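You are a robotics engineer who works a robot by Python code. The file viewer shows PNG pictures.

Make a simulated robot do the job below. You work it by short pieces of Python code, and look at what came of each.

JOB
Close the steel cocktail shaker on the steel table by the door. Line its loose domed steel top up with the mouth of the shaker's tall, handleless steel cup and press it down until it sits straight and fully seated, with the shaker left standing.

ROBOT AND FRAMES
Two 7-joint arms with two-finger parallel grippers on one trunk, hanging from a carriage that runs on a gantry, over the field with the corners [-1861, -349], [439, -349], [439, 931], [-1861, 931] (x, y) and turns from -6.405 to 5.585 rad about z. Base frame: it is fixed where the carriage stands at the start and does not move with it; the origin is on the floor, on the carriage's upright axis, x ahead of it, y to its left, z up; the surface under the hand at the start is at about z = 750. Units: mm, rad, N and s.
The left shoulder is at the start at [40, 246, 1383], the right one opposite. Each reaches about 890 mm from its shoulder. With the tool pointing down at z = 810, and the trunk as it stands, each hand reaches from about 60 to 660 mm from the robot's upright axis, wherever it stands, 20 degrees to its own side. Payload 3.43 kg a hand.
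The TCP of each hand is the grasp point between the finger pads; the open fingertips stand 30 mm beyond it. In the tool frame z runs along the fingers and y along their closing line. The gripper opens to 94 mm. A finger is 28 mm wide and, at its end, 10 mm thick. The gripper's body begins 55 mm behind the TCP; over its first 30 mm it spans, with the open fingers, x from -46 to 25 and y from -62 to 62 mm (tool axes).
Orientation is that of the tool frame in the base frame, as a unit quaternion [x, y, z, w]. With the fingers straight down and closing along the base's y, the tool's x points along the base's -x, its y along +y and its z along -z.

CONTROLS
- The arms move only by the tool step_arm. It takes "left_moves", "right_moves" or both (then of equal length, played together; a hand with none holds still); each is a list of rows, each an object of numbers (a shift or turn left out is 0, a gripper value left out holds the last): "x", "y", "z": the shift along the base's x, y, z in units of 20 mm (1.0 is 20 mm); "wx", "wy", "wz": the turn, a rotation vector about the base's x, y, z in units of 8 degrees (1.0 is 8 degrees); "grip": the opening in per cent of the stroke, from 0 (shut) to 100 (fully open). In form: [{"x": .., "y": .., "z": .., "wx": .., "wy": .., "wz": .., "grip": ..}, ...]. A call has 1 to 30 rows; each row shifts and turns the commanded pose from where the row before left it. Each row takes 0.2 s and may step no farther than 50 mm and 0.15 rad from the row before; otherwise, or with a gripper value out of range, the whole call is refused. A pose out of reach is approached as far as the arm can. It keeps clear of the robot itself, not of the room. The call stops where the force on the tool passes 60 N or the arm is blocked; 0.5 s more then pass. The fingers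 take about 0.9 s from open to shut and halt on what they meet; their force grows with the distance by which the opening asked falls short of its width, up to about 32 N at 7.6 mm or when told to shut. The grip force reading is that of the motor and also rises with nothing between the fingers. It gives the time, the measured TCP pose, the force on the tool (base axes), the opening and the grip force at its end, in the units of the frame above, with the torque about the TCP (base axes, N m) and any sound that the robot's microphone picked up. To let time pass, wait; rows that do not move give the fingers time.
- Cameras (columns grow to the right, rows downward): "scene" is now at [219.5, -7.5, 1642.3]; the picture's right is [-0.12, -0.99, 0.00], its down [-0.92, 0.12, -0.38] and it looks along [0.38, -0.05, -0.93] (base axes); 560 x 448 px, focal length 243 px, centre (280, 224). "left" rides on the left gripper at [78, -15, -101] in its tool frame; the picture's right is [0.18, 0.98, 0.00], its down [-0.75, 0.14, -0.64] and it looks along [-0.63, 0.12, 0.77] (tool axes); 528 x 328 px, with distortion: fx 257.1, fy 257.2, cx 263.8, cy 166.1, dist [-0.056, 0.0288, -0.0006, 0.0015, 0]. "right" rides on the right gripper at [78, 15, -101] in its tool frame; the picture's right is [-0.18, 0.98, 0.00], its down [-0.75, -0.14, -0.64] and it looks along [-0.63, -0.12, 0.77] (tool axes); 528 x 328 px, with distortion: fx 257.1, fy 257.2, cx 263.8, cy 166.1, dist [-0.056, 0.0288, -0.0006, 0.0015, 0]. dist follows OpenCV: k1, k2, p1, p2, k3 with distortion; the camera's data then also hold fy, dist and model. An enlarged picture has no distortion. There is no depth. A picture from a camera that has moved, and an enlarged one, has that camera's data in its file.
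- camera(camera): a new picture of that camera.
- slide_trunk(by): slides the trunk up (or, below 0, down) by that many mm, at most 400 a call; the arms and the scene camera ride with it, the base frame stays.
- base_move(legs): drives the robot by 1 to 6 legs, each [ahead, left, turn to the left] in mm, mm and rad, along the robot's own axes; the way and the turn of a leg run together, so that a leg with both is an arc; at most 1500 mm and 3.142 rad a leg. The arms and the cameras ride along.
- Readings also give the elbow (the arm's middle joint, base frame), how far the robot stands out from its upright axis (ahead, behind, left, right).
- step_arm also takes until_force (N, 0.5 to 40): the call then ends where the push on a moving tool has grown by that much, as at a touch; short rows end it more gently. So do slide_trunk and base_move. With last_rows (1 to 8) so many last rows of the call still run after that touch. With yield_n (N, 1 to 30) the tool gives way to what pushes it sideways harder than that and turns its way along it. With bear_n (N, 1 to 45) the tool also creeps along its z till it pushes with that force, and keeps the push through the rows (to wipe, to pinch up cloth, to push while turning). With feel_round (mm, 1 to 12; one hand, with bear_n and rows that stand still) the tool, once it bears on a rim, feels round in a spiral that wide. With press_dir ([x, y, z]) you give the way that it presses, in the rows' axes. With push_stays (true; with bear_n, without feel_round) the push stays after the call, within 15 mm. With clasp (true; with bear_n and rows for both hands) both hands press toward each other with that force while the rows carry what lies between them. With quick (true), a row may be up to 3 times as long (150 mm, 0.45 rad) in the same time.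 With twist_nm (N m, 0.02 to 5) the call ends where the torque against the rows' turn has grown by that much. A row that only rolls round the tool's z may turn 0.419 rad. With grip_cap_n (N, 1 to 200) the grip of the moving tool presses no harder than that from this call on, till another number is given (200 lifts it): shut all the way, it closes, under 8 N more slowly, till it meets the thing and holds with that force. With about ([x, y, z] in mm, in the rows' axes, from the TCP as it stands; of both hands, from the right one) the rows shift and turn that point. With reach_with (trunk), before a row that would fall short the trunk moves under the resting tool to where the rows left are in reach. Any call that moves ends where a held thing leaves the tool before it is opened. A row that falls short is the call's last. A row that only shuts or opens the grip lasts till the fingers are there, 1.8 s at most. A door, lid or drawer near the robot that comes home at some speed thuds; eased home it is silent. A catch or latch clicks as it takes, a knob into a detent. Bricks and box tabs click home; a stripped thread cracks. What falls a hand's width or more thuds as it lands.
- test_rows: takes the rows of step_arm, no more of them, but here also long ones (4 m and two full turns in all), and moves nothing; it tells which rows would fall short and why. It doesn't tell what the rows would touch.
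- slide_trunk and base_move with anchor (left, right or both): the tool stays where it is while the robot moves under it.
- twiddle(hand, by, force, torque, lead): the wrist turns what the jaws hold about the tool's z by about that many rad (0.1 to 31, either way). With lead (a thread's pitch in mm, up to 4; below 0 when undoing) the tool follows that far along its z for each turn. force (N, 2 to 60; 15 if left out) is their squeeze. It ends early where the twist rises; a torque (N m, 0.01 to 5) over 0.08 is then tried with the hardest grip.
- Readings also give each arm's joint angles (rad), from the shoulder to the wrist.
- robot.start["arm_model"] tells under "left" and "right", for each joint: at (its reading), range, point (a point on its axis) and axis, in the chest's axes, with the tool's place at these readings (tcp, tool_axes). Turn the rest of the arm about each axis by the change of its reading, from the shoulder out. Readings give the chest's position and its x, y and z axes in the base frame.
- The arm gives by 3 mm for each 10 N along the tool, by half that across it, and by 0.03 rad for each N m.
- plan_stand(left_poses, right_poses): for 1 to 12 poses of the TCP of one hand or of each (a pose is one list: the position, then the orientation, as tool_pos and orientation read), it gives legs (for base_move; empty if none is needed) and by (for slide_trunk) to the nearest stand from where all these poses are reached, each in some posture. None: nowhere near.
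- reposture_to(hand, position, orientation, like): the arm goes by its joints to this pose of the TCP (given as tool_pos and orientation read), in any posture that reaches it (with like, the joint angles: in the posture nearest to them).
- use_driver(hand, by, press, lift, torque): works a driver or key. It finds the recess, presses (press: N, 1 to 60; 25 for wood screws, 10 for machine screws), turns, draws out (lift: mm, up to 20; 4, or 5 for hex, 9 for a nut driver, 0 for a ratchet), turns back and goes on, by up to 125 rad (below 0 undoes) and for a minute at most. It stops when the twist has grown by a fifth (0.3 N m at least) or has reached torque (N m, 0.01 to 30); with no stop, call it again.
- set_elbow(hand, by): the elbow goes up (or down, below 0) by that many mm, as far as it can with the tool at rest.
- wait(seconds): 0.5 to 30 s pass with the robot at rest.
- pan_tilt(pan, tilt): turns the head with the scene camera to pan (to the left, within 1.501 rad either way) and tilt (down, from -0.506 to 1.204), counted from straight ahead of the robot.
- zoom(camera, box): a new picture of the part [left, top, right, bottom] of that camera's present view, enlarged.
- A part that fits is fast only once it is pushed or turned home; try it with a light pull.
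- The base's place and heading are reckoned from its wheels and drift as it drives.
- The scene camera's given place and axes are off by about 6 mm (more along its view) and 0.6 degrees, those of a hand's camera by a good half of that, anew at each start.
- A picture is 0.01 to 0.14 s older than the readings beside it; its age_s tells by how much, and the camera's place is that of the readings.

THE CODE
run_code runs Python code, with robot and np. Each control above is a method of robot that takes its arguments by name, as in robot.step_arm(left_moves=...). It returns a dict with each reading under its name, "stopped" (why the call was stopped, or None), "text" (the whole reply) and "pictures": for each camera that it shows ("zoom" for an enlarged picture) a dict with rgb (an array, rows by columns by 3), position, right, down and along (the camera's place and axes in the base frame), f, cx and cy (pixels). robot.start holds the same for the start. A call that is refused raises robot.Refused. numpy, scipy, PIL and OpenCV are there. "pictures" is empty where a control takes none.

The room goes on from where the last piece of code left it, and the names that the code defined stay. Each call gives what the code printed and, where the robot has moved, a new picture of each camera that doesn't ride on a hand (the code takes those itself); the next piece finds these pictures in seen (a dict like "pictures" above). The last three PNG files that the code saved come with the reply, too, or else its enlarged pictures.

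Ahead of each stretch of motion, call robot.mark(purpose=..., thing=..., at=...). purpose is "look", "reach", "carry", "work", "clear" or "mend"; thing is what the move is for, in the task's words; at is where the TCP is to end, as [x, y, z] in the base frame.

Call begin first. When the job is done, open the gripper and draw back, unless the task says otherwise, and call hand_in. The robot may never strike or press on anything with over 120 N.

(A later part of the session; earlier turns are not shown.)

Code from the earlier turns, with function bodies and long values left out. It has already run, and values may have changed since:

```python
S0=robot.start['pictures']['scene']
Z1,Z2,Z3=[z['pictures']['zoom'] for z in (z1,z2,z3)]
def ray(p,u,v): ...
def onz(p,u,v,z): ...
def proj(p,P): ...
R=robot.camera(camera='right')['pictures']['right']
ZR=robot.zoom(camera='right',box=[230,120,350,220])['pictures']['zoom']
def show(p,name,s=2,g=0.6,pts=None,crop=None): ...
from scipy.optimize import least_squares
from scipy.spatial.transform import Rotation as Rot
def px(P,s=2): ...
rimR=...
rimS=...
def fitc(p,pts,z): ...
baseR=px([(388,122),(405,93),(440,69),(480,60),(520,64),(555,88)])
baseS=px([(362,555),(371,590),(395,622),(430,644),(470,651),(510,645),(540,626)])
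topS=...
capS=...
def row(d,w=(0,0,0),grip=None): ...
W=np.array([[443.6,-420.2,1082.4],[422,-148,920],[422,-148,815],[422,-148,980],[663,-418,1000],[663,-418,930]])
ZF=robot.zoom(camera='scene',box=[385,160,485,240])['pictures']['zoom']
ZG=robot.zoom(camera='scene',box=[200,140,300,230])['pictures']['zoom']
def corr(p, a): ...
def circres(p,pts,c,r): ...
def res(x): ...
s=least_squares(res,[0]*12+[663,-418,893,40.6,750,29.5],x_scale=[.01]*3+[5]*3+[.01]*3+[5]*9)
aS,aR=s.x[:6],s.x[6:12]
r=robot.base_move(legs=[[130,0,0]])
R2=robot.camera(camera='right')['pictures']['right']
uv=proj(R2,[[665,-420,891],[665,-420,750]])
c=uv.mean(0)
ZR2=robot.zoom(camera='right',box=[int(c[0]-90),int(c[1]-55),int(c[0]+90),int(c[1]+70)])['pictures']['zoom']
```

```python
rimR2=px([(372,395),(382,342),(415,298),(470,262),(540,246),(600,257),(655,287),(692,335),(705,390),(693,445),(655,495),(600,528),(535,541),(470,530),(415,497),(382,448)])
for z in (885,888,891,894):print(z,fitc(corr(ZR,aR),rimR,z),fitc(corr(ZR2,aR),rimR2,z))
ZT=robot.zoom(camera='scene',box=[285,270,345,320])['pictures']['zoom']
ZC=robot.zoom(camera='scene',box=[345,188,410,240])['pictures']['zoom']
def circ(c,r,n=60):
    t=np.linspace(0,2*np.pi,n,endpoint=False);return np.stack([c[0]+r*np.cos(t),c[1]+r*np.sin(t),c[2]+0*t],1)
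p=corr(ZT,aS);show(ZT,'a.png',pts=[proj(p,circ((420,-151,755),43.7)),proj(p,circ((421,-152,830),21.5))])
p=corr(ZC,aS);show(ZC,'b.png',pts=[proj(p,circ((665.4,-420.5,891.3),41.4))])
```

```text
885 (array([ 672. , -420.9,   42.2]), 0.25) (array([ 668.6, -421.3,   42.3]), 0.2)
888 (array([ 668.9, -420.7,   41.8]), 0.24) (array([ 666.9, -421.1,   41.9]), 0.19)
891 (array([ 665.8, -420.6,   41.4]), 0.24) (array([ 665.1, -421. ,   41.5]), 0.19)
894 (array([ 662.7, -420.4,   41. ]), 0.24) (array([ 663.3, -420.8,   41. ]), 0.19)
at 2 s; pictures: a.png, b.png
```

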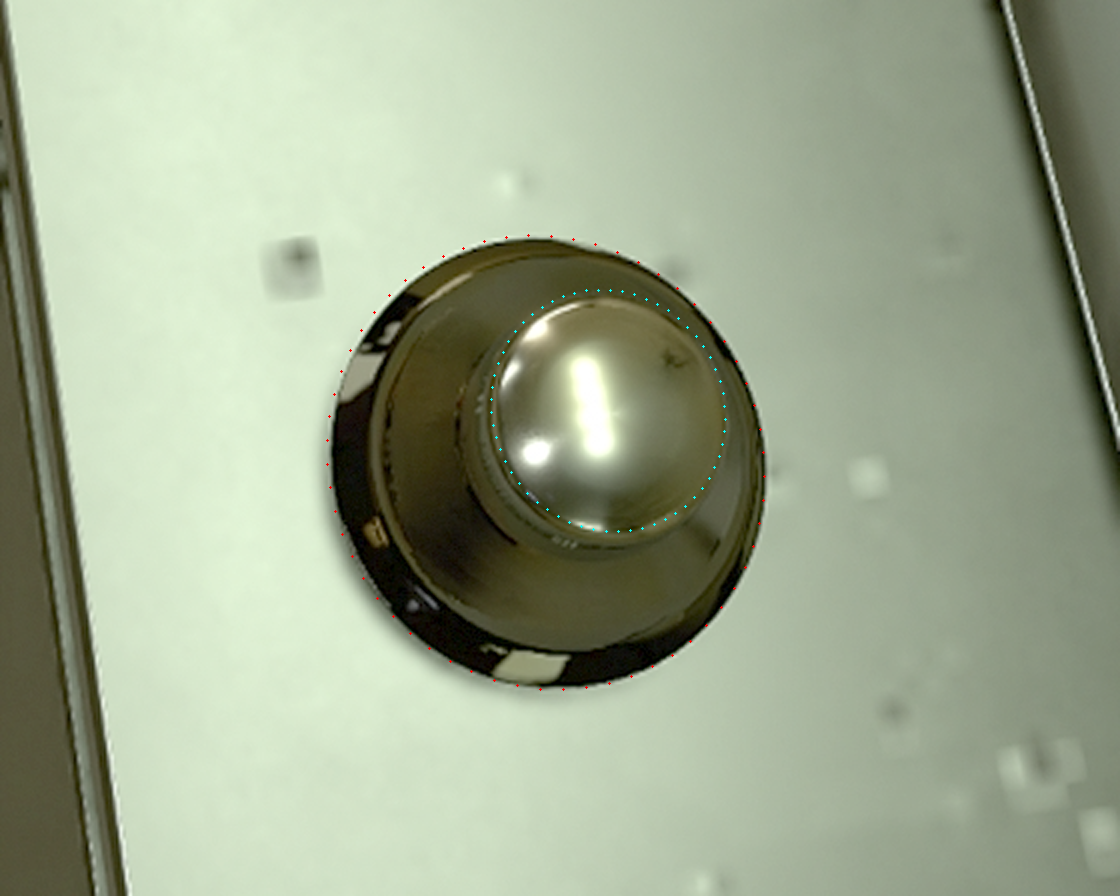

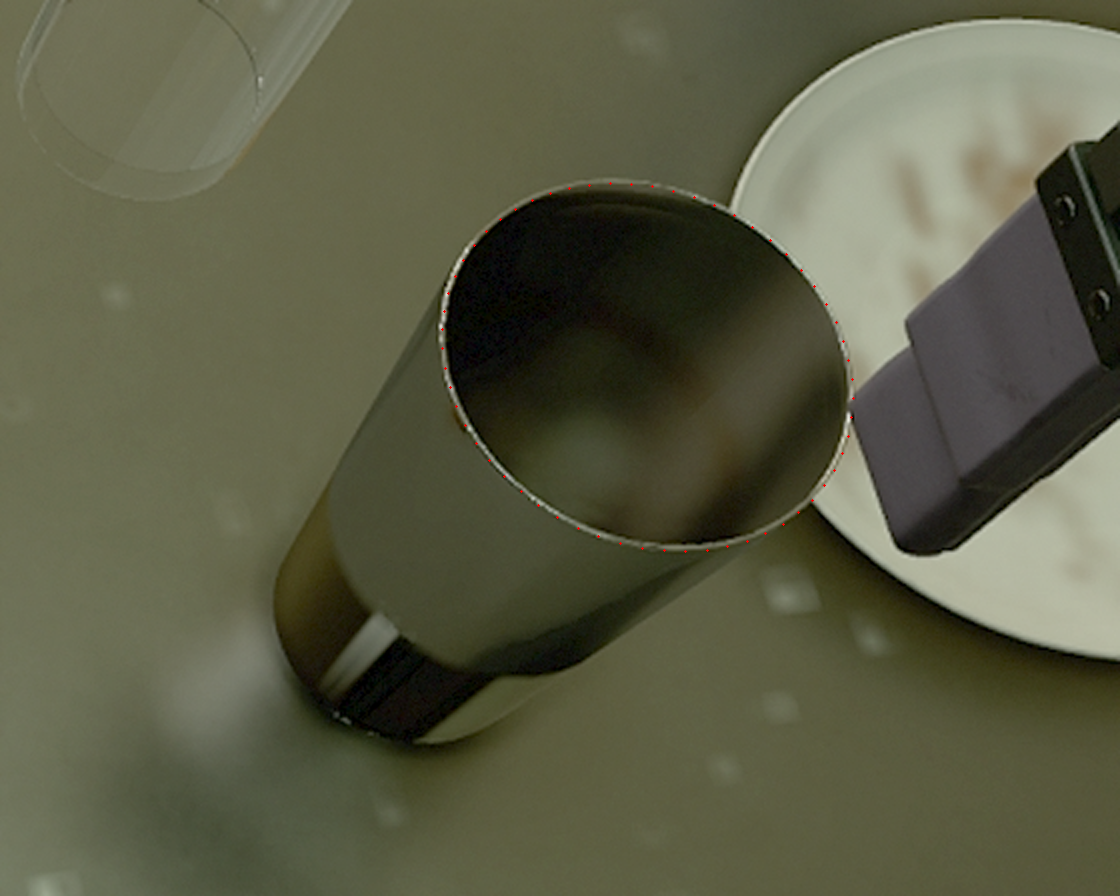

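```python
def Ryaw(deg): return Rot.from_euler('z',deg,degrees=True)*Rot.from_quat([0,1,0,0])
def path(r,pts,Rend,n,grip=None,ease=True):
    # Bezier from the present pose through control points
    from math import comb
    P=np.array([r['right_tool_pos']]+[list(p) for p in pts],float);k=len(P)-1
    tt=np.linspace(0,1,400);B=sum(comb(k,i)*(tt**i*(1-tt)**(k-i))[:,None]*P[i] for i in range(k+1))
    s=np.r_[0,np.cumsum(np.linalg.norm(np.diff(B,axis=0),axis=1))]
    u=np.linspace(0,1,n+1)
    if ease:u=0.25*u+0.75*(3*u**2-2*u**3)
    Q=np.stack([np.interp(u*s[-1],s,B[:,j]) for j in range(3)],1)
    w=(Rend*Rot.from_quat(r['right_orientation']).inv()).as_rotvec()
    return [row(d,w*du,grip) for d,du in zip(np.diff(Q,axis=0),np.diff(u))]
def brief(r):
    print({k:r[k] for k in r if k.startswith('right') or k in('time','stopped','chest position')})
rows=path(r,[(470,-260,1020),(398,-166,895)],Ryaw(35),12,grip=78)
t=robot.test_rows(right_moves=rows)['text'];print(t)
if 'every row' in t:
    r=robot.step_arm(right_moves=rows);print(r['text'])
    R3=robot.camera(camera='right')['pictures']['right']
    p=corr(R3,aR);show(R3,'a.png',pts=[proj(p,circ((419.5,-151,749),43.3)),proj(p,circ((419.5,-151,830),21.5))])
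```

```text
every row is in reach
time: 4.5
left_tool_pos: [661.9, 22.8, 1030.2]
left_orientation: [0.0, 1.0, -0.001, -0.001]
left_force: [-0.8, 0.5, -0.4]
left_wrist_torque: [0.01, -0.01, -0.03]
left_gripper_width: 93.8
left_gripper_force: 0.0
left_joint angles: [0.487, -0.195, -0.401, 1.461, 0.059, -1.983, 0.389]
left_elbow: [353.3, 168.7, 1103.7]
right_tool_pos: [398.4, -165.5, 896.0]
right_orientation: [-0.301, 0.954, -0.001, -0.001]
right_force: [0.2, -0.1, 0.0]
right_wrist_torque: [0.01, 0.02, -0.01]
right_gripper_width: 73.1
right_gripper_force: 0.0
right_joint angles: [1.253, 0.644, -2.059, 2.121, -1.093, -0.562, 2.361]
right_elbow: [441.7, -428.6, 1279.5]
right joints allow a turn about the tool's z of: [0.698, -5.411]
trunk travel left (down, up): [-536.0, 245.0]
robot x, y, heading: [132.3, -3.9, 0.002]
stands out: [581.0, 94.0, 313.0, 505.0]
chest position: [131.7, 0.3, 1383.9]
chest axes: [[1.0, 0.0, 0.0], [0.0, 1.0, -0.0001], [0.0, 0.0001, 1.0]]
head pan, tilt: [-0.126, 1.183]
at 4 s; pictures: scene, a.png
```

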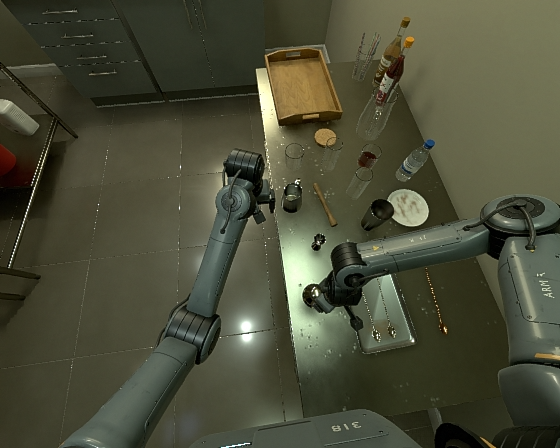

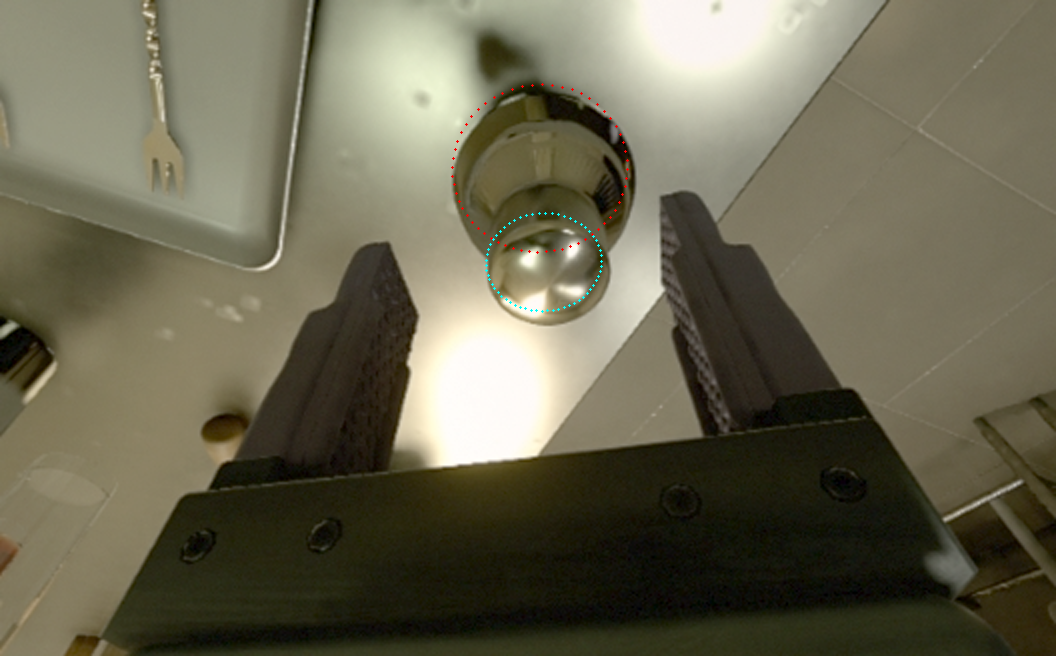

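```python
ZR3=robot.zoom(camera='right',box=[205,35,340,170])['pictures']['zoom']
p=corr(ZR3,aR);show(ZR3,'a.png',s=3,crop=[100,0,430,328])
ZT2=robot.zoom(camera='scene',box=[295,270,355,320])['pictures']['zoom'];show(ZT2,'b.png')
```

```text
at 4 s; pictures: a.png, b.png
```

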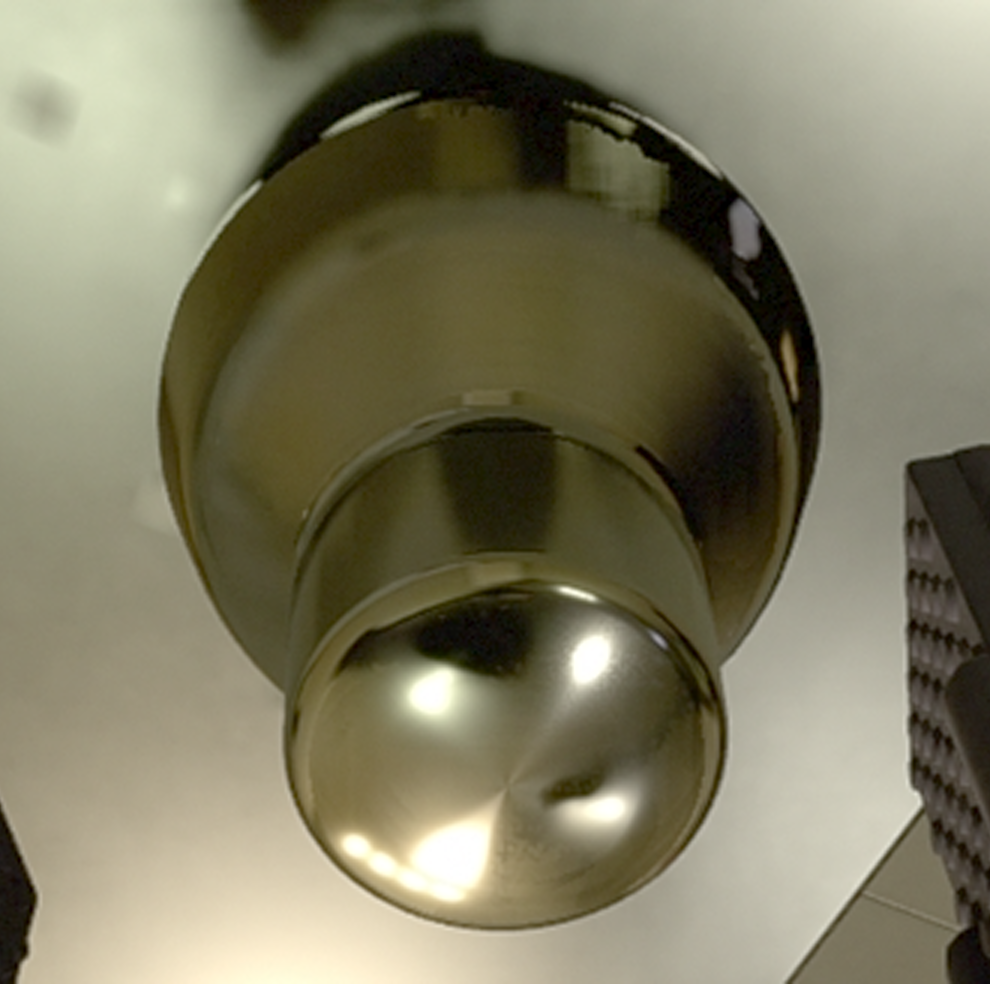

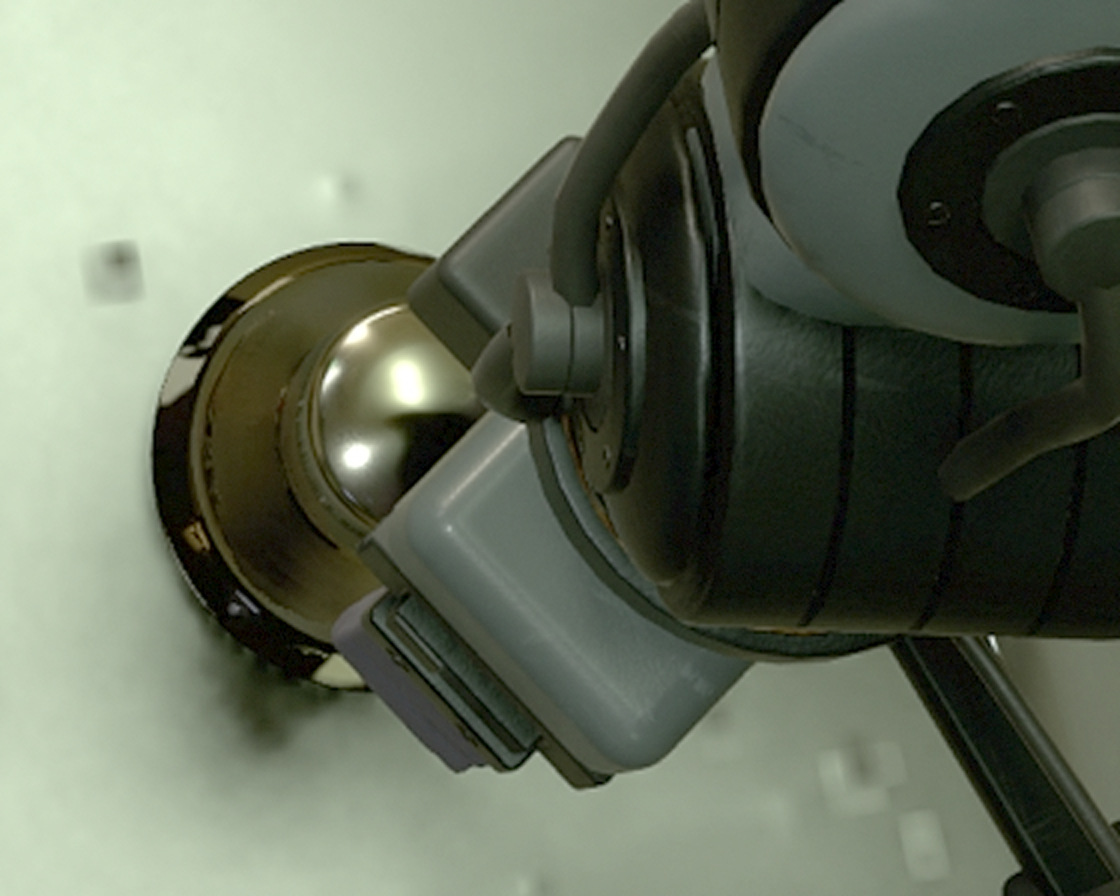

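```python
def px3(P): return px(P,3)+[100,0]
ring=px3([(160,400),(180,300),(215,235),(262,180),(325,132),(415,93),(615,103),(670,132),(722,175),(780,250),(812,330)])
capb=px3([(300,545),(335,487),(385,445),(440,423),(495,417),(550,424),(610,446),(660,487),(695,545)])
capt=px3([(284,745),(298,812),(345,875),(420,918),(500,931),(590,912),(665,865),(713,795),(727,730),(300,670),(350,610),(420,568),(500,553),(580,565),(660,610)])
sh_=px3([(203,410),(240,320),(310,245),(400,203),(500,190),(600,205),(690,250),(755,325),(785,400)])
p=corr(ZR3,aR)
for z in (748,752,756,760,764,768):print('ring',z,fitc(p,ring,z))
for z in (780,785,790):print('shoulder',z,fitc(p,sh_,z))
for z in (800,805,810,815):print('capb',z,fitc(p,capb,z))
for z in (826,830,834,838,842):print('capt',z,fitc(p,capt,z),onz(p,*px3([(510,783)])[0],z))
ringS=px([(332,450),(348,365),(400,293),(470,249),(540,238),(610,254),(690,305),(745,385),(765,480),(740,580),(670,655),(560,688),(450,655),(365,565)])
for z in (748,756,764):print('ringS',z,fitc(corr(ZT,aS),ringS,z))
```

```text
ring 748 (array([ 424. , -146. ,   45.7]), 0.2)
ring 752 (array([ 422.5, -146.9,   44.9]), 0.2)
ring 756 (array([ 420.9, -147.8,   44.2]), 0.2)
ring 760 (array([ 419.3, -148.7,   43.4]), 0.19)
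ring 764 (array([ 417.7, -149.5,   42.7]), 0.19)
ring 768 (array([ 416.1, -150.4,   42. ]), 0.19)
shoulder 780 (array([ 418.4, -149.2,   37.1]), 0.2)
shoulder 785 (array([ 416.3, -150.4,   36.2]), 0.19)
shoulder 790 (array([ 414.1, -151.6,   35.4]), 0.19)
capb 800 (array([ 423.4, -147.1,   24.4]), 0.13)
capb 805 (array([ 420.9, -148.4,   23.8]), 0.12)
capb 810 (array([ 418.4, -149.8,   23.2]), 0.12)
capb 815 (array([ 415.9, -151.2,   22.5]), 0.12)
capt 826 (array([ 425.8, -145.7,   24.1]), 0.24) [ 428.60986091 -143.4556868   826.        ]
capt 830 (array([ 423.4, -147. ,   23.5]), 0.23) [ 426.17281082 -144.80883963  830.        ]
capt 834 (array([ 421. , -148.3,   22.9]), 0.23) [ 423.73576073 -146.16199246  834.        ]
capt 838 (array([ 418.7, -149.6,   22.4]), 0.22) [ 421.29871064 -147.5151453   838.        ]
capt 842 (array([ 416.3, -150.9,   21.8]), 0.22) [ 418.86166055 -148.86829813  842.        ]
ringS 748 (array([ 420.4, -152.6,   43.4]), 0.27)
ringS 756 (array([ 419.7, -151.4,   43. ]), 0.27)
ringS 764 (array([ 419.1, -150.1,   42.6]), 0.27)
at 4 s; pictures: none, as the robot has not moved
```

```python
robot.mark(purpose='reach',thing='domed steel top of the shaker',at=[419,-149.2,840])
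rows=path(r,[(419,-149.2,880),(419.2,-149,841)],Ryaw(35),6)
r=robot.step_arm(right_moves=rows+[row((0,0,0)),row((0,0,0),grip=0)]);print(r['text'])
R4=robot.camera(camera='right')['pictures']['right'];r4=r
p=corr(R4,aR);show(R4,'a.png',pts=[proj(p,circ((419,-149.2,761),43.2)),proj(p,circ((419,-149.2,837),22.5))])
```

```text
time: 7.2
left_tool_pos: [661.9, 22.9, 1030.2]
left_orientation: [0.0, 1.0, -0.001, -0.001]
left_force: [-0.8, 0.1, -0.9]
left_mean force: [-0.05, 0.01, 0.01]
left_wrist_torque: [0.0, 0.0, 0.02]
left_gripper_width: 93.8
left_gripper_force: 0.0
left_joint angles: [0.487, -0.195, -0.4, 1.463, 0.059, -1.984, 0.389]
left_elbow: [353.3, 168.7, 1103.7]
right_tool_pos: [421.1, -150.5, 839.7]
right_orientation: [-0.302, 0.953, 0.002, 0.001]
right_force: [0.2, -0.6, 0.7]
right_mean force: [0.1, 0.07, 0.03]
right_wrist_torque: [0.0, -0.05, 0.0]
right_gripper_width: 44.9
right_gripper_force: 31.6
right_joint angles: [1.168, 0.562, -2.08, 1.908, -0.958, -0.55, 2.218]
right_elbow: [442.2, -400.8, 1251.5]
right joints allow a turn about the tool's z of: [0.873, -5.411]
trunk travel left (down, up): [-536.0, 245.0]
robot x, y, heading: [132.3, -3.9, 0.002]
stands out: [581.0, 94.0, 314.0, 481.0]
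chest position: [131.8, 0.2, 1383.4]
chest axes: [[1.0, 0.0, 0.0], [0.0, 1.0, 0.0], [0.0, 0.0, 1.0]]
head pan, tilt: [-0.126, 1.183]
at 7 s; pictures: scene, a.png
```

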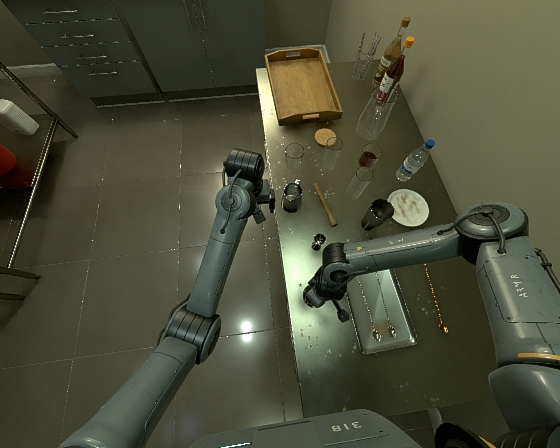

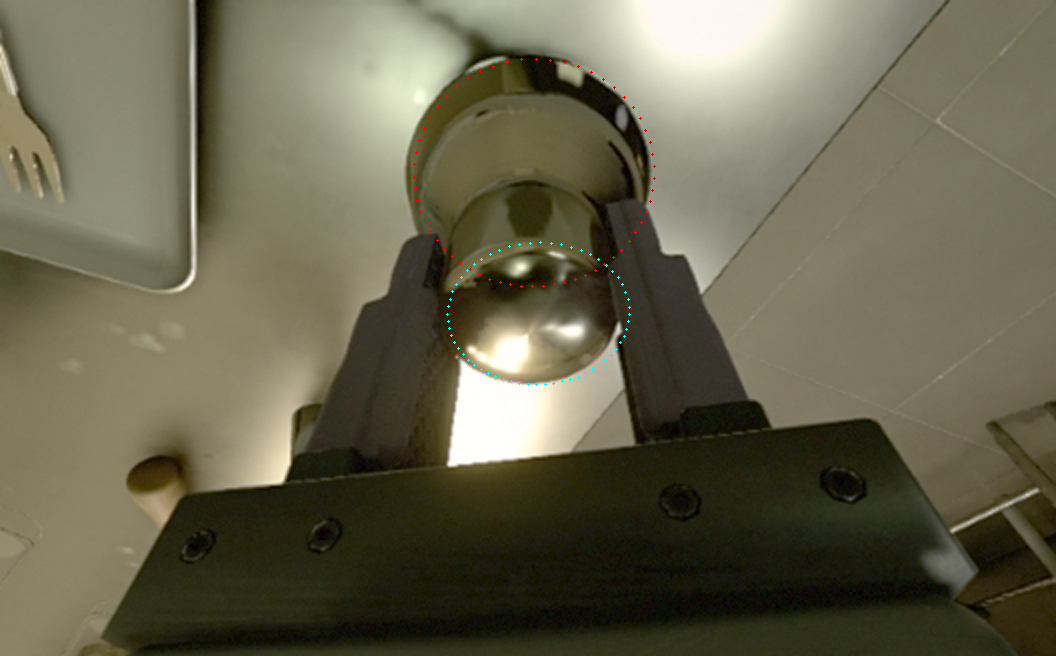

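```python
ZR4=robot.zoom(camera='right',box=[170,5,360,125])['pictures']['zoom']
robot.mark(purpose='carry',thing='domed steel top onto the cup',at=[665,-421,985])
rows=path(r,[(421,-150,1010),(520,-265,1050),(655,-400,1025)],Ryaw(15),15)
t=robot.test_rows(right_moves=rows+[row((10,-21,-60))])['text'];print(t)
if 'every row' in t:
    r=robot.step_arm(right_moves=rows+[row((0,0,0))]*2);print(r['text']);r5=r
    R5=robot.camera(camera='right')['pictures']['right']
    ZR5=robot.zoom(camera='right',box=[170,5,360,125])['pictures']['zoom']
    ZC5=robot.zoom(camera='scene',box=[345,168,430,240])['pictures']['zoom']
    show(ZR4,'a.png');show(ZR5,'b.png',pts=[proj(corr(ZR5,aR),circ((664.5,-420.8,892),41.3))]);show(ZC5,'c.png')
```

```text
every row is in reach
time: 10.7
left_tool_pos: [661.7, 23.1, 1030.1]
left_orientation: [0.0, 1.0, -0.001, -0.001]
left_force: [-0.1, 0.5, 0.2]
left_mean force: [0.21, 0.05, 0.13]
left_wrist_torque: [0.0, 0.0, -0.02]
left_gripper_width: 93.8
left_gripper_force: 0.0
left_joint angles: [0.485, -0.195, -0.401, 1.459, 0.059, -1.979, 0.389]
left_elbow: [351.7, 170.3, 1106.8]
right_tool_pos: [654.7, -398.3, 1025.1]
right_orientation: [-0.13, 0.992, -0.001, -0.002]
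right_force: [0.4, 0.3, -1.8]
right_mean force: [-0.1, 0.04, -0.94]
right_wrist_torque: [0.0, -0.01, 0.0]
right_gripper_width: 45.1
right_gripper_force: 32.2
right_joint angles: [1.592, 0.916, -1.911, 1.428, -1.257, 0.058, 1.827]
right_elbow: [399.7, -496.5, 1379.4]
right joints allow a turn about the tool's z of: [1.222, -5.061]
trunk travel left (down, up): [-536.0, 245.0]
robot x, y, heading: [132.3, -3.9, 0.002]
stands out: [581.0, 94.0, 314.0, 573.0]
chest position: [132.1, 1.5, 1384.4]
chest axes: [[1.0, 0.0, -0.0001], [0.0, 1.0, 0.0001], [0.0001, -0.0001, 1.0]]
head pan, tilt: [-0.126, 1.183]
at 11 s; pictures: scene, a.png, b.png, c.png
```

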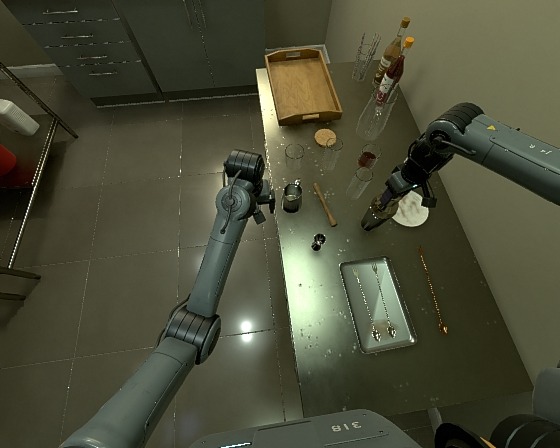

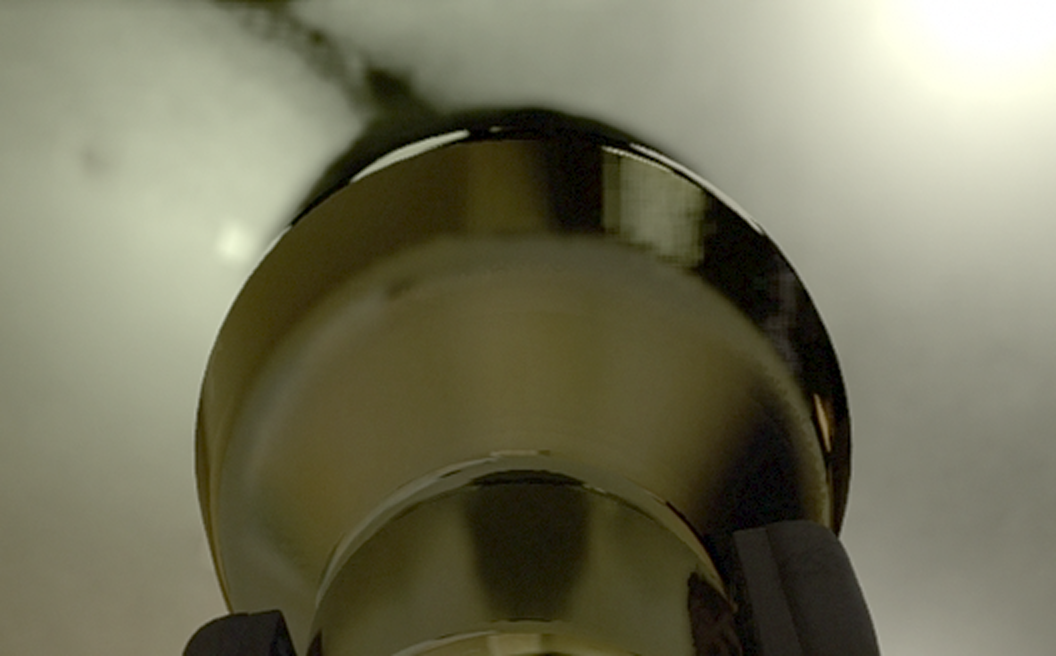

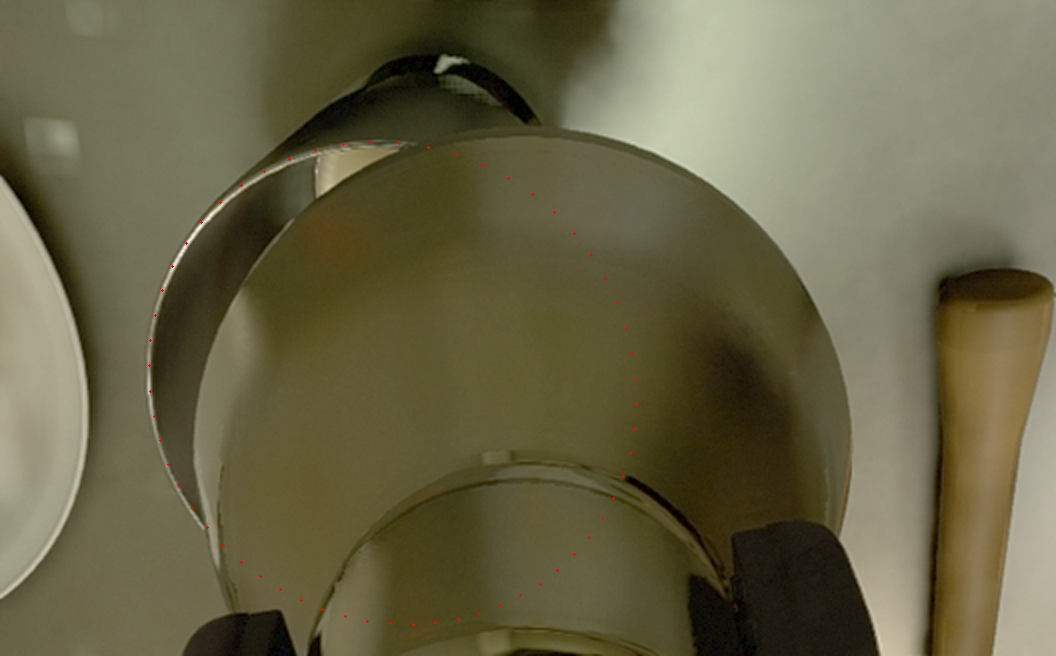

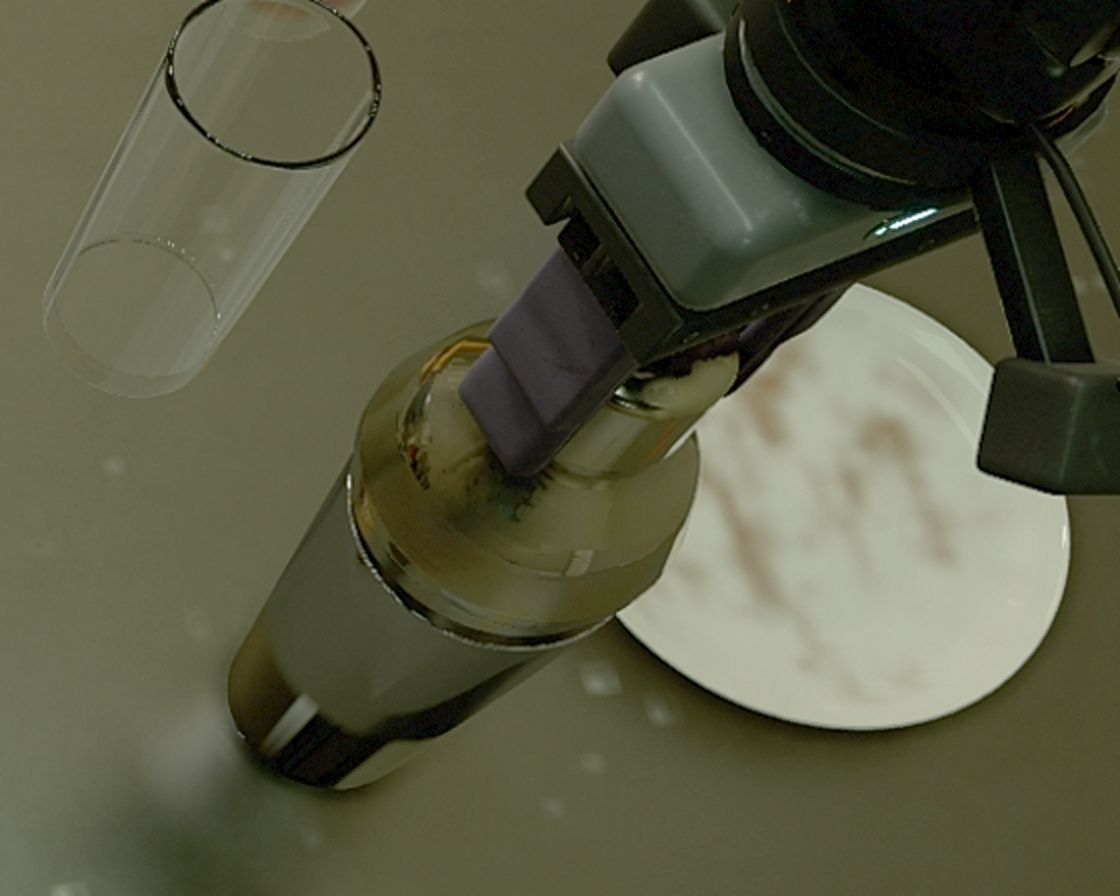

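```python
ring5=px([(194,440),(204,370),(238,295),(290,225),(350,178),(420,144),(480,130),(540,127),(610,137),(680,167),(750,220),(805,290),(838,360),(851,435)])
rim5=px([(203,526),(170,470),(152,410),(150,350),(165,285),(200,224),(250,180),(310,153),(380,143)])
p=corr(ZR5,aR)
for z in (889,892,895):print('rim',z,fitc(p,rim5,z))
for z in (943,946,949,952):print('ring',z,fitc(p,ring5,z))
capb5=px([(322,610),(350,555),(400,512),(460,487),(520,480),(580,488),(640,513),(690,560)])
for z in (990,994,998):print('capb',z,fitc(p,capb5,z))
print(r5['right_tool_pos'])
for P,rr in ((R,robot.start),(ZR4,r4),(ZR5,r5)):
    M=Rot.from_quat(rr['right_orientation']).as_matrix()
    print(M.T@(P['position']-rr['right_tool_pos']),M.T@P['along'],M[:,2])
q=corr(ZC5,aS)
c=fitc(p,ring5,947)[0]
show(ZC5,'c.png',s=3,crop=[130,130,400,350],pts=[proj(q,circ((664.5,-420.8,892),41.3)),proj(q,circ((c[0],c[1],947),c[2])),proj(q,circ((c[0],c[1],935),40))])
```

```text
rim 889 (array([ 666.1, -420.7,   42.2]), 0.06)
rim 892 (array([ 665. , -420.5,   41.6]), 0.06)
rim 895 (array([ 663.8, -420.4,   41.1]), 0.06)
ring 943 (array([ 654.1, -399.5,   44.7]), 0.23)
ring 946 (array([ 652.8, -399.6,   43.9]), 0.22)
ring 949 (array([ 651.4, -399.7,   43.2]), 0.22)
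ring 952 (array([ 650.1, -399.8,   42.4]), 0.22)
capb 990 (array([ 654.7, -399.9,   22.8]), 0.05)
capb 994 (array([ 652.2, -400.1,   22.1]), 0.05)
capb 998 (array([ 649.8, -400.2,   21.5]), 0.05)
[654.7, -398.3, 1025.1]
[ 77.3  16.6 -99.7] [-0.6294 -0.1194  0.7679] [ 0.  0. -1.]
[ 79.50885515  16.55253458 -99.29559684] [-0.63209971 -0.12090293  0.76538908] [ 6.98406473e-04  4.41857161e-03 -9.99989994e-01]
[ 79.41884514  15.64371114 -99.18841333] [-0.63143542 -0.11848376  0.76631382] [-0.00370441 -0.00250158 -0.99999001]
at 11 s; pictures: c.png
```

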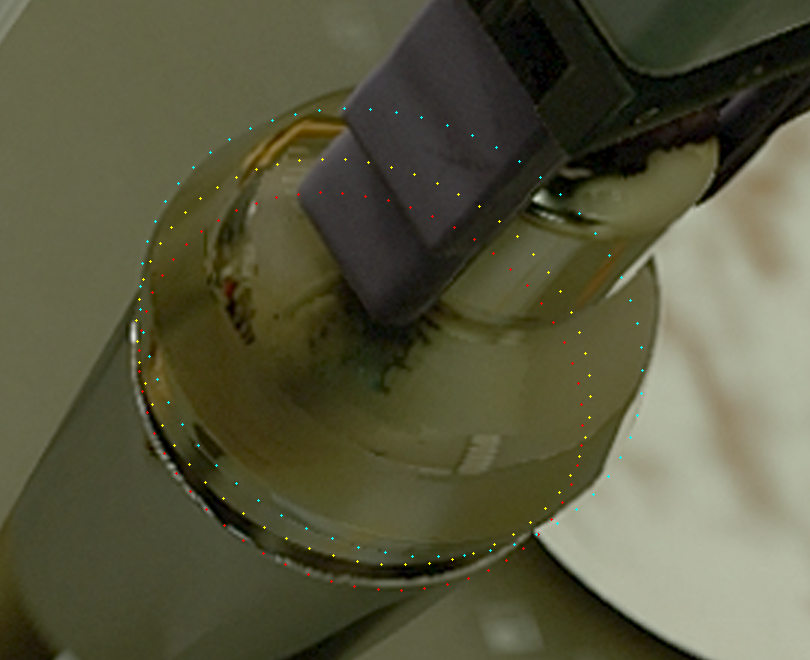

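```python
ZC6=robot.zoom(camera='scene',box=[362,188,408,226])['pictures']['zoom'];show(ZC6,'a.png',g=0.5)
ZR6=robot.zoom(camera='right',box=[225,15,305,65])['pictures']['zoom'];show(ZR6,'b.png',g=0.5)
```

```text
at 11 s; pictures: a.png, b.png
```

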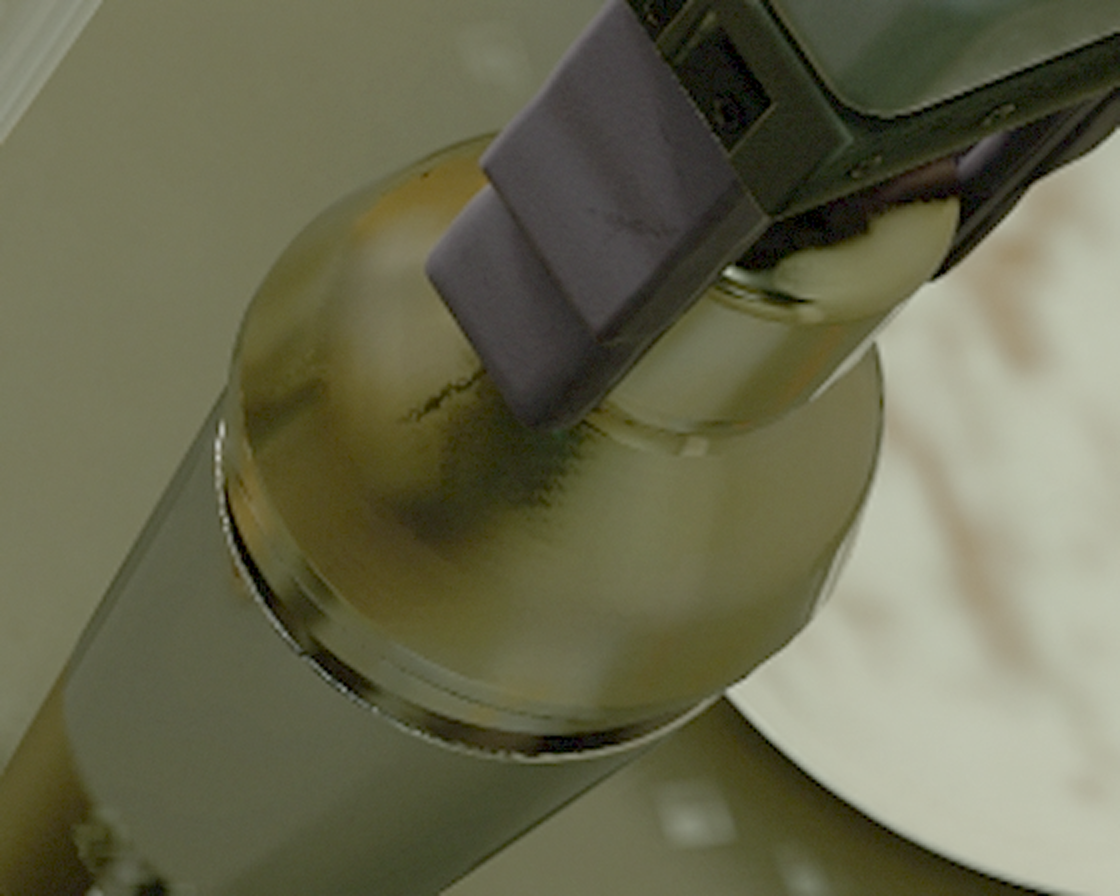

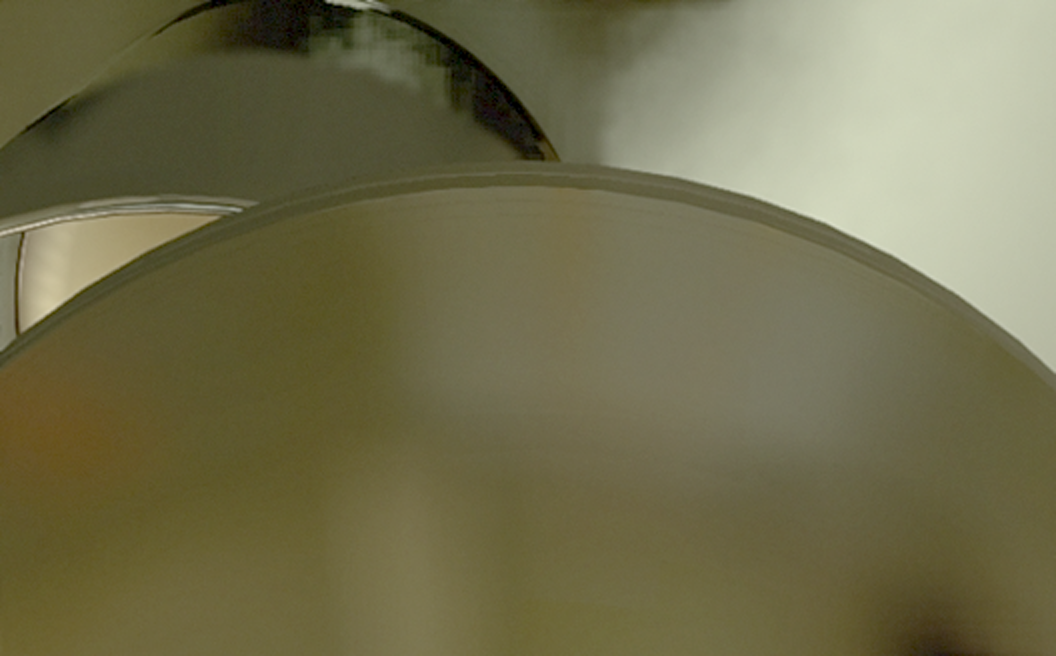

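```python
q=corr(ZC6,aS);p=corr(ZR6,aR)
rim6=px([(221,425),(220,490),(238,560),(275,622),(330,680),(400,724),(470,749),(540,758),(610,750),(670,729),(715,698)])
bot6=px([(262,555),(300,620),(340,660),(400,698),(470,724),(550,734),(620,728),(690,707),(750,674),(790,643)])
up6=px([(241,390),(254,470),(290,548),(340,610),(400,658),(470,694),(550,712)])
print('rim',fitc(q,rim6,892))
for z in (933,936,940):print('bot',z,fitc(q,bot6,z),fitc(q,bot6[1:-2],z))
for z in (940,944,948):print('up',z,fitc(q,up6,z))
o6=px([(0,350),(130,262),(250,206),(400,170),(530,161),(650,171),(800,213),(920,272),(1055,373)])
i6=px([(0,368),(130,280),(250,228),(400,193),(530,185),(650,196),(800,236),(920,293),(1050,385)])
for z in (933,940,948):print(z,fitc(p,o6,z),fitc(p,i6,z))
# envelope of the outline in the hand camera for an assumed axis
p5=corr(ZR5,aR)
for cx in (651,652,653,654):
  for z in (934,942,950):
    print(cx,z,np.round(circres(p5,ring5,(cx,-399.7,z),0),1))
```

```text
rim (array([ 666. , -420.5,   41.6]), 0.06)
bot 933 (array([ 654.9, -403.2,   42.7]), 0.67) (array([ 653.9, -401.5,   41.3]), 0.21)
bot 936 (array([ 653.7, -401.5,   42.5]), 0.67) (array([ 652.6, -399.8,   41.1]), 0.21)
bot 940 (array([ 652. , -399.3,   42.3]), 0.66) (array([ 650.9, -397.7,   40.9]), 0.21)
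up 940 (array([ 654.6, -404.2,   42.6]), 0.16)
up 944 (array([ 652.9, -402. ,   42.4]), 0.16)
up 948 (array([ 651.2, -399.8,   42.1]), 0.16)
933 (array([ 657.6, -399.1,   46.4]), 0.04) (array([ 660.1, -399. ,   47.7]), 0.02)
940 (array([ 654.5, -399.4,   44.7]), 0.04) (array([ 656.9, -399.2,   46. ]), 0.02)
948 (array([ 650.9, -399.7,   42.7]), 0.03) (array([ 653.2, -399.5,   44. ]), 0.02)
651 934 [46.7 44.9 42.8 41.5 40.5 40.1 39.9 40.  40.3 40.5 41.2 42.5 44.4 46.3]
651 942 [44.8 43.9 42.6 42.  41.6 41.6 41.5 41.6 41.7 41.7 41.9 42.4 43.5 44.5]
651 950 [43.2 43.1 42.6 42.8 42.8 43.  43.1 43.2 43.2 42.9 42.6 42.5 42.8 43. ]
652 934 [46.6 45.1 43.2 42.1 41.3 41.1 40.9 41.  41.2 41.4 42.  43.1 44.8 46.4]
652 942 [44.8 44.1 43.  42.7 42.5 42.5 42.5 42.6 42.7 42.6 42.7 43.1 43.9 44.7]
652 950 [43.3 43.4 43.1 43.5 43.7 44.  44.1 44.2 44.2 43.9 43.5 43.2 43.3 43.3]
653 934 [46.6 45.3 43.6 42.7 42.2 42.  41.9 42.  42.2 42.3 42.8 43.7 45.1 46.5]
653 942 [44.9 44.4 43.5 43.4 43.3 43.4 43.5 43.6 43.7 43.6 43.5 43.7 44.3 44.9]
653 950 [43.4 43.7 43.7 44.2 44.5 44.9 45.1 45.2 45.2 44.8 44.3 43.9 43.8 43.6]
654 934 [46.5 45.5 44.  43.4 43.  42.9 42.9 43.  43.2 43.2 43.5 44.3 45.5 46.7]
654 942 [44.9 44.6 44.  44.1 44.1 44.4 44.5 44.6 44.7 44.5 44.3 44.3 44.8 45.1]
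654 950 [43.6 44.  44.2 44.9 45.4 45.8 46.  46.2 46.2 45.8 45.2 44.6 44.3 43.9]
at 11 s; pictures: none, as the robot has not moved
```

```python
P=np.array(r['right_tool_pos'])
rows=path(r,[P+(13.2,-20.6,-14),P+(13.2,-20.6,-34)],Rot.from_quat(r['right_orientation']),5)
r=robot.step_arm(right_moves=rows);brief(r);r7=r
ZC7=robot.zoom(camera='scene',box=[362,188,408,226])['pictures']['zoom'];show(ZC7,'a.png',g=0.5)
ZR7=robot.zoom(camera='right',box=[170,5,360,125])['pictures']['zoom'];show(ZR7,'b.png',g=0.5)
```

```text
{'stopped': None, 'time': 12.2, 'right_tool_pos': [668.3, -418.7, 990.4], 'right_orientation': [-0.13, 0.992, -0.001, -0.002], 'right_force': [-0.1, 0.7, -1.1], 'right_wrist_torque': [0.01, 0.01, 0.0], 'right_gripper_width': 45.1, 'right_gripper_force': 31.9, 'right_joint angles': [1.524, 0.873, -1.927, 1.281, -1.189, 0.079, 1.738], 'right_elbow': [411.4, -486.3, 1361.2], "right joints allow a turn about the tool's z of": [1.396, -4.887], 'chest position': [132.2, 1.4, 1384.4]}
at 12 s; pictures: scene, a.png, b.png
```

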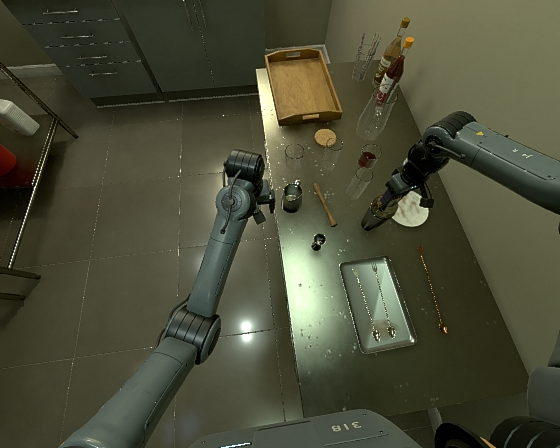

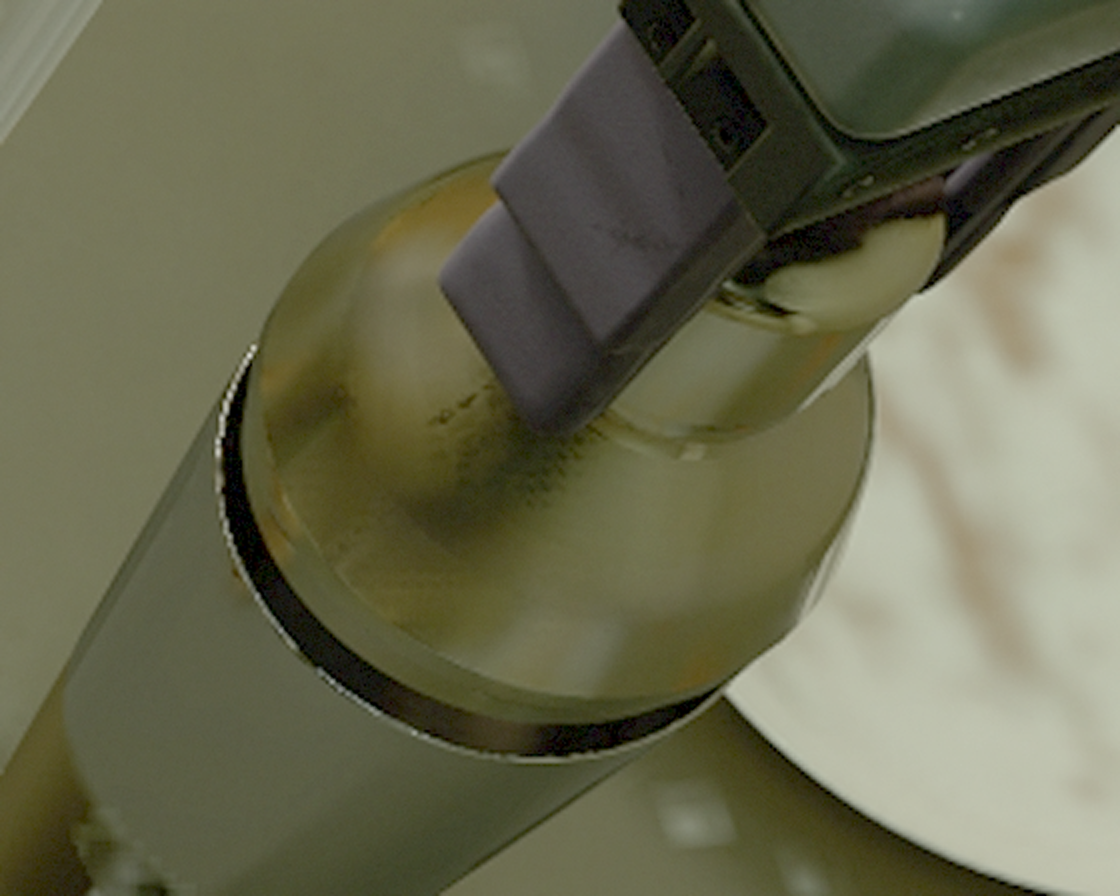

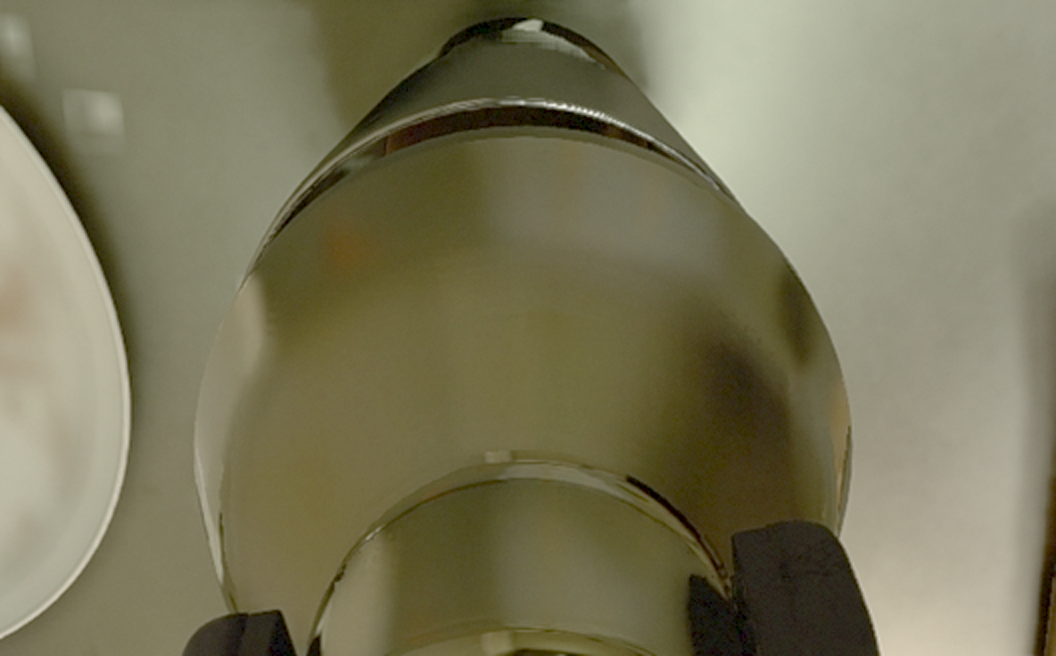

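```python
p=corr(ZR7,aR);q=corr(ZC7,aS)
rim7=px([(247,277),(272,230),(310,185),(360,144),(420,116),(470,104),(520,102),(570,108),(620,124),(670,152),(715,184)])
print('rim',fitc(p,rim7,892))
for z in (896,899,902):print('near arc',z,fitc(p,ring5[4:-4],z))
for z in (912,915):print('all',z,fitc(p,ring5,z))
def fitfix(p,pts,z,rr):
    s=least_squares(lambda a:circres(p,pts,(a[0],a[1],z),rr),[665,-420]);return np.round(s.x,1),np.round(s.fun,1)
print(fitfix(p,rim7,892,41.5));print(fitfix(p,ring5[5:-5],899,40.5))
rim7s=px([(254,347),(230,395),(220,450),(226,520),(255,592),(300,652),(360,703),(430,739),(500,757),(570,758),(640,743),(700,710)])
bot7=px([(242,440),(250,510),(283,585),(340,650),(400,690),(470,716),(550,726),(620,719),(690,702)])
print(fitc(q,rim7s,892));
for z in (896,899,902):print(z,fitc(q,bot7[:-1],z),fitfix(q,bot7[:-1],z,40.3))
```

```text
rim (array([ 666.1, -420. ,   41.8]), 0.11)
near arc 896 (array([ 671.7, -417.7,   45.6]), 0.05)
near arc 899 (array([ 670.4, -417.9,   44.9]), 0.05)
near arc 902 (array([ 669.1, -418. ,   44.2]), 0.05)
all 912 (array([ 667.5, -418.4,   44.2]), 0.22)
all 915 (array([ 666.1, -418.5,   43.5]), 0.22)
(array([ 665.8, -420.1]), array([ 0.1,  0. , -0.1,  0. ,  0. ,  0.1, -0. , -0. , -0.1, -0.2,  0.3]))
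(array([ 666. , -418.2]), array([ 0.1, -0.1, -0.1,  0.1]))
(array([ 665.9, -420.7,   41.5]), 0.14)
896 (array([ 666.4, -419.9,   38.7]), 0.14) (array([ 667.7, -421.4]), array([-0.6, -0.3,  0.2,  0.5,  0.4, -0. , -0.4, -0.4]))
899 (array([ 665.2, -418.3,   38.5]), 0.14) (array([ 666.6, -419.9]), array([-0.6, -0.3,  0.3,  0.5,  0.4, -0. , -0.4, -0.4]))
902 (array([ 663.9, -416.7,   38.4]), 0.14) (array([ 665.4, -418.4]), array([-0.7, -0.3,  0.3,  0.5,  0.4,  0. , -0.4, -0.5]))
at 12 s; pictures: none, as the robot has not moved
```

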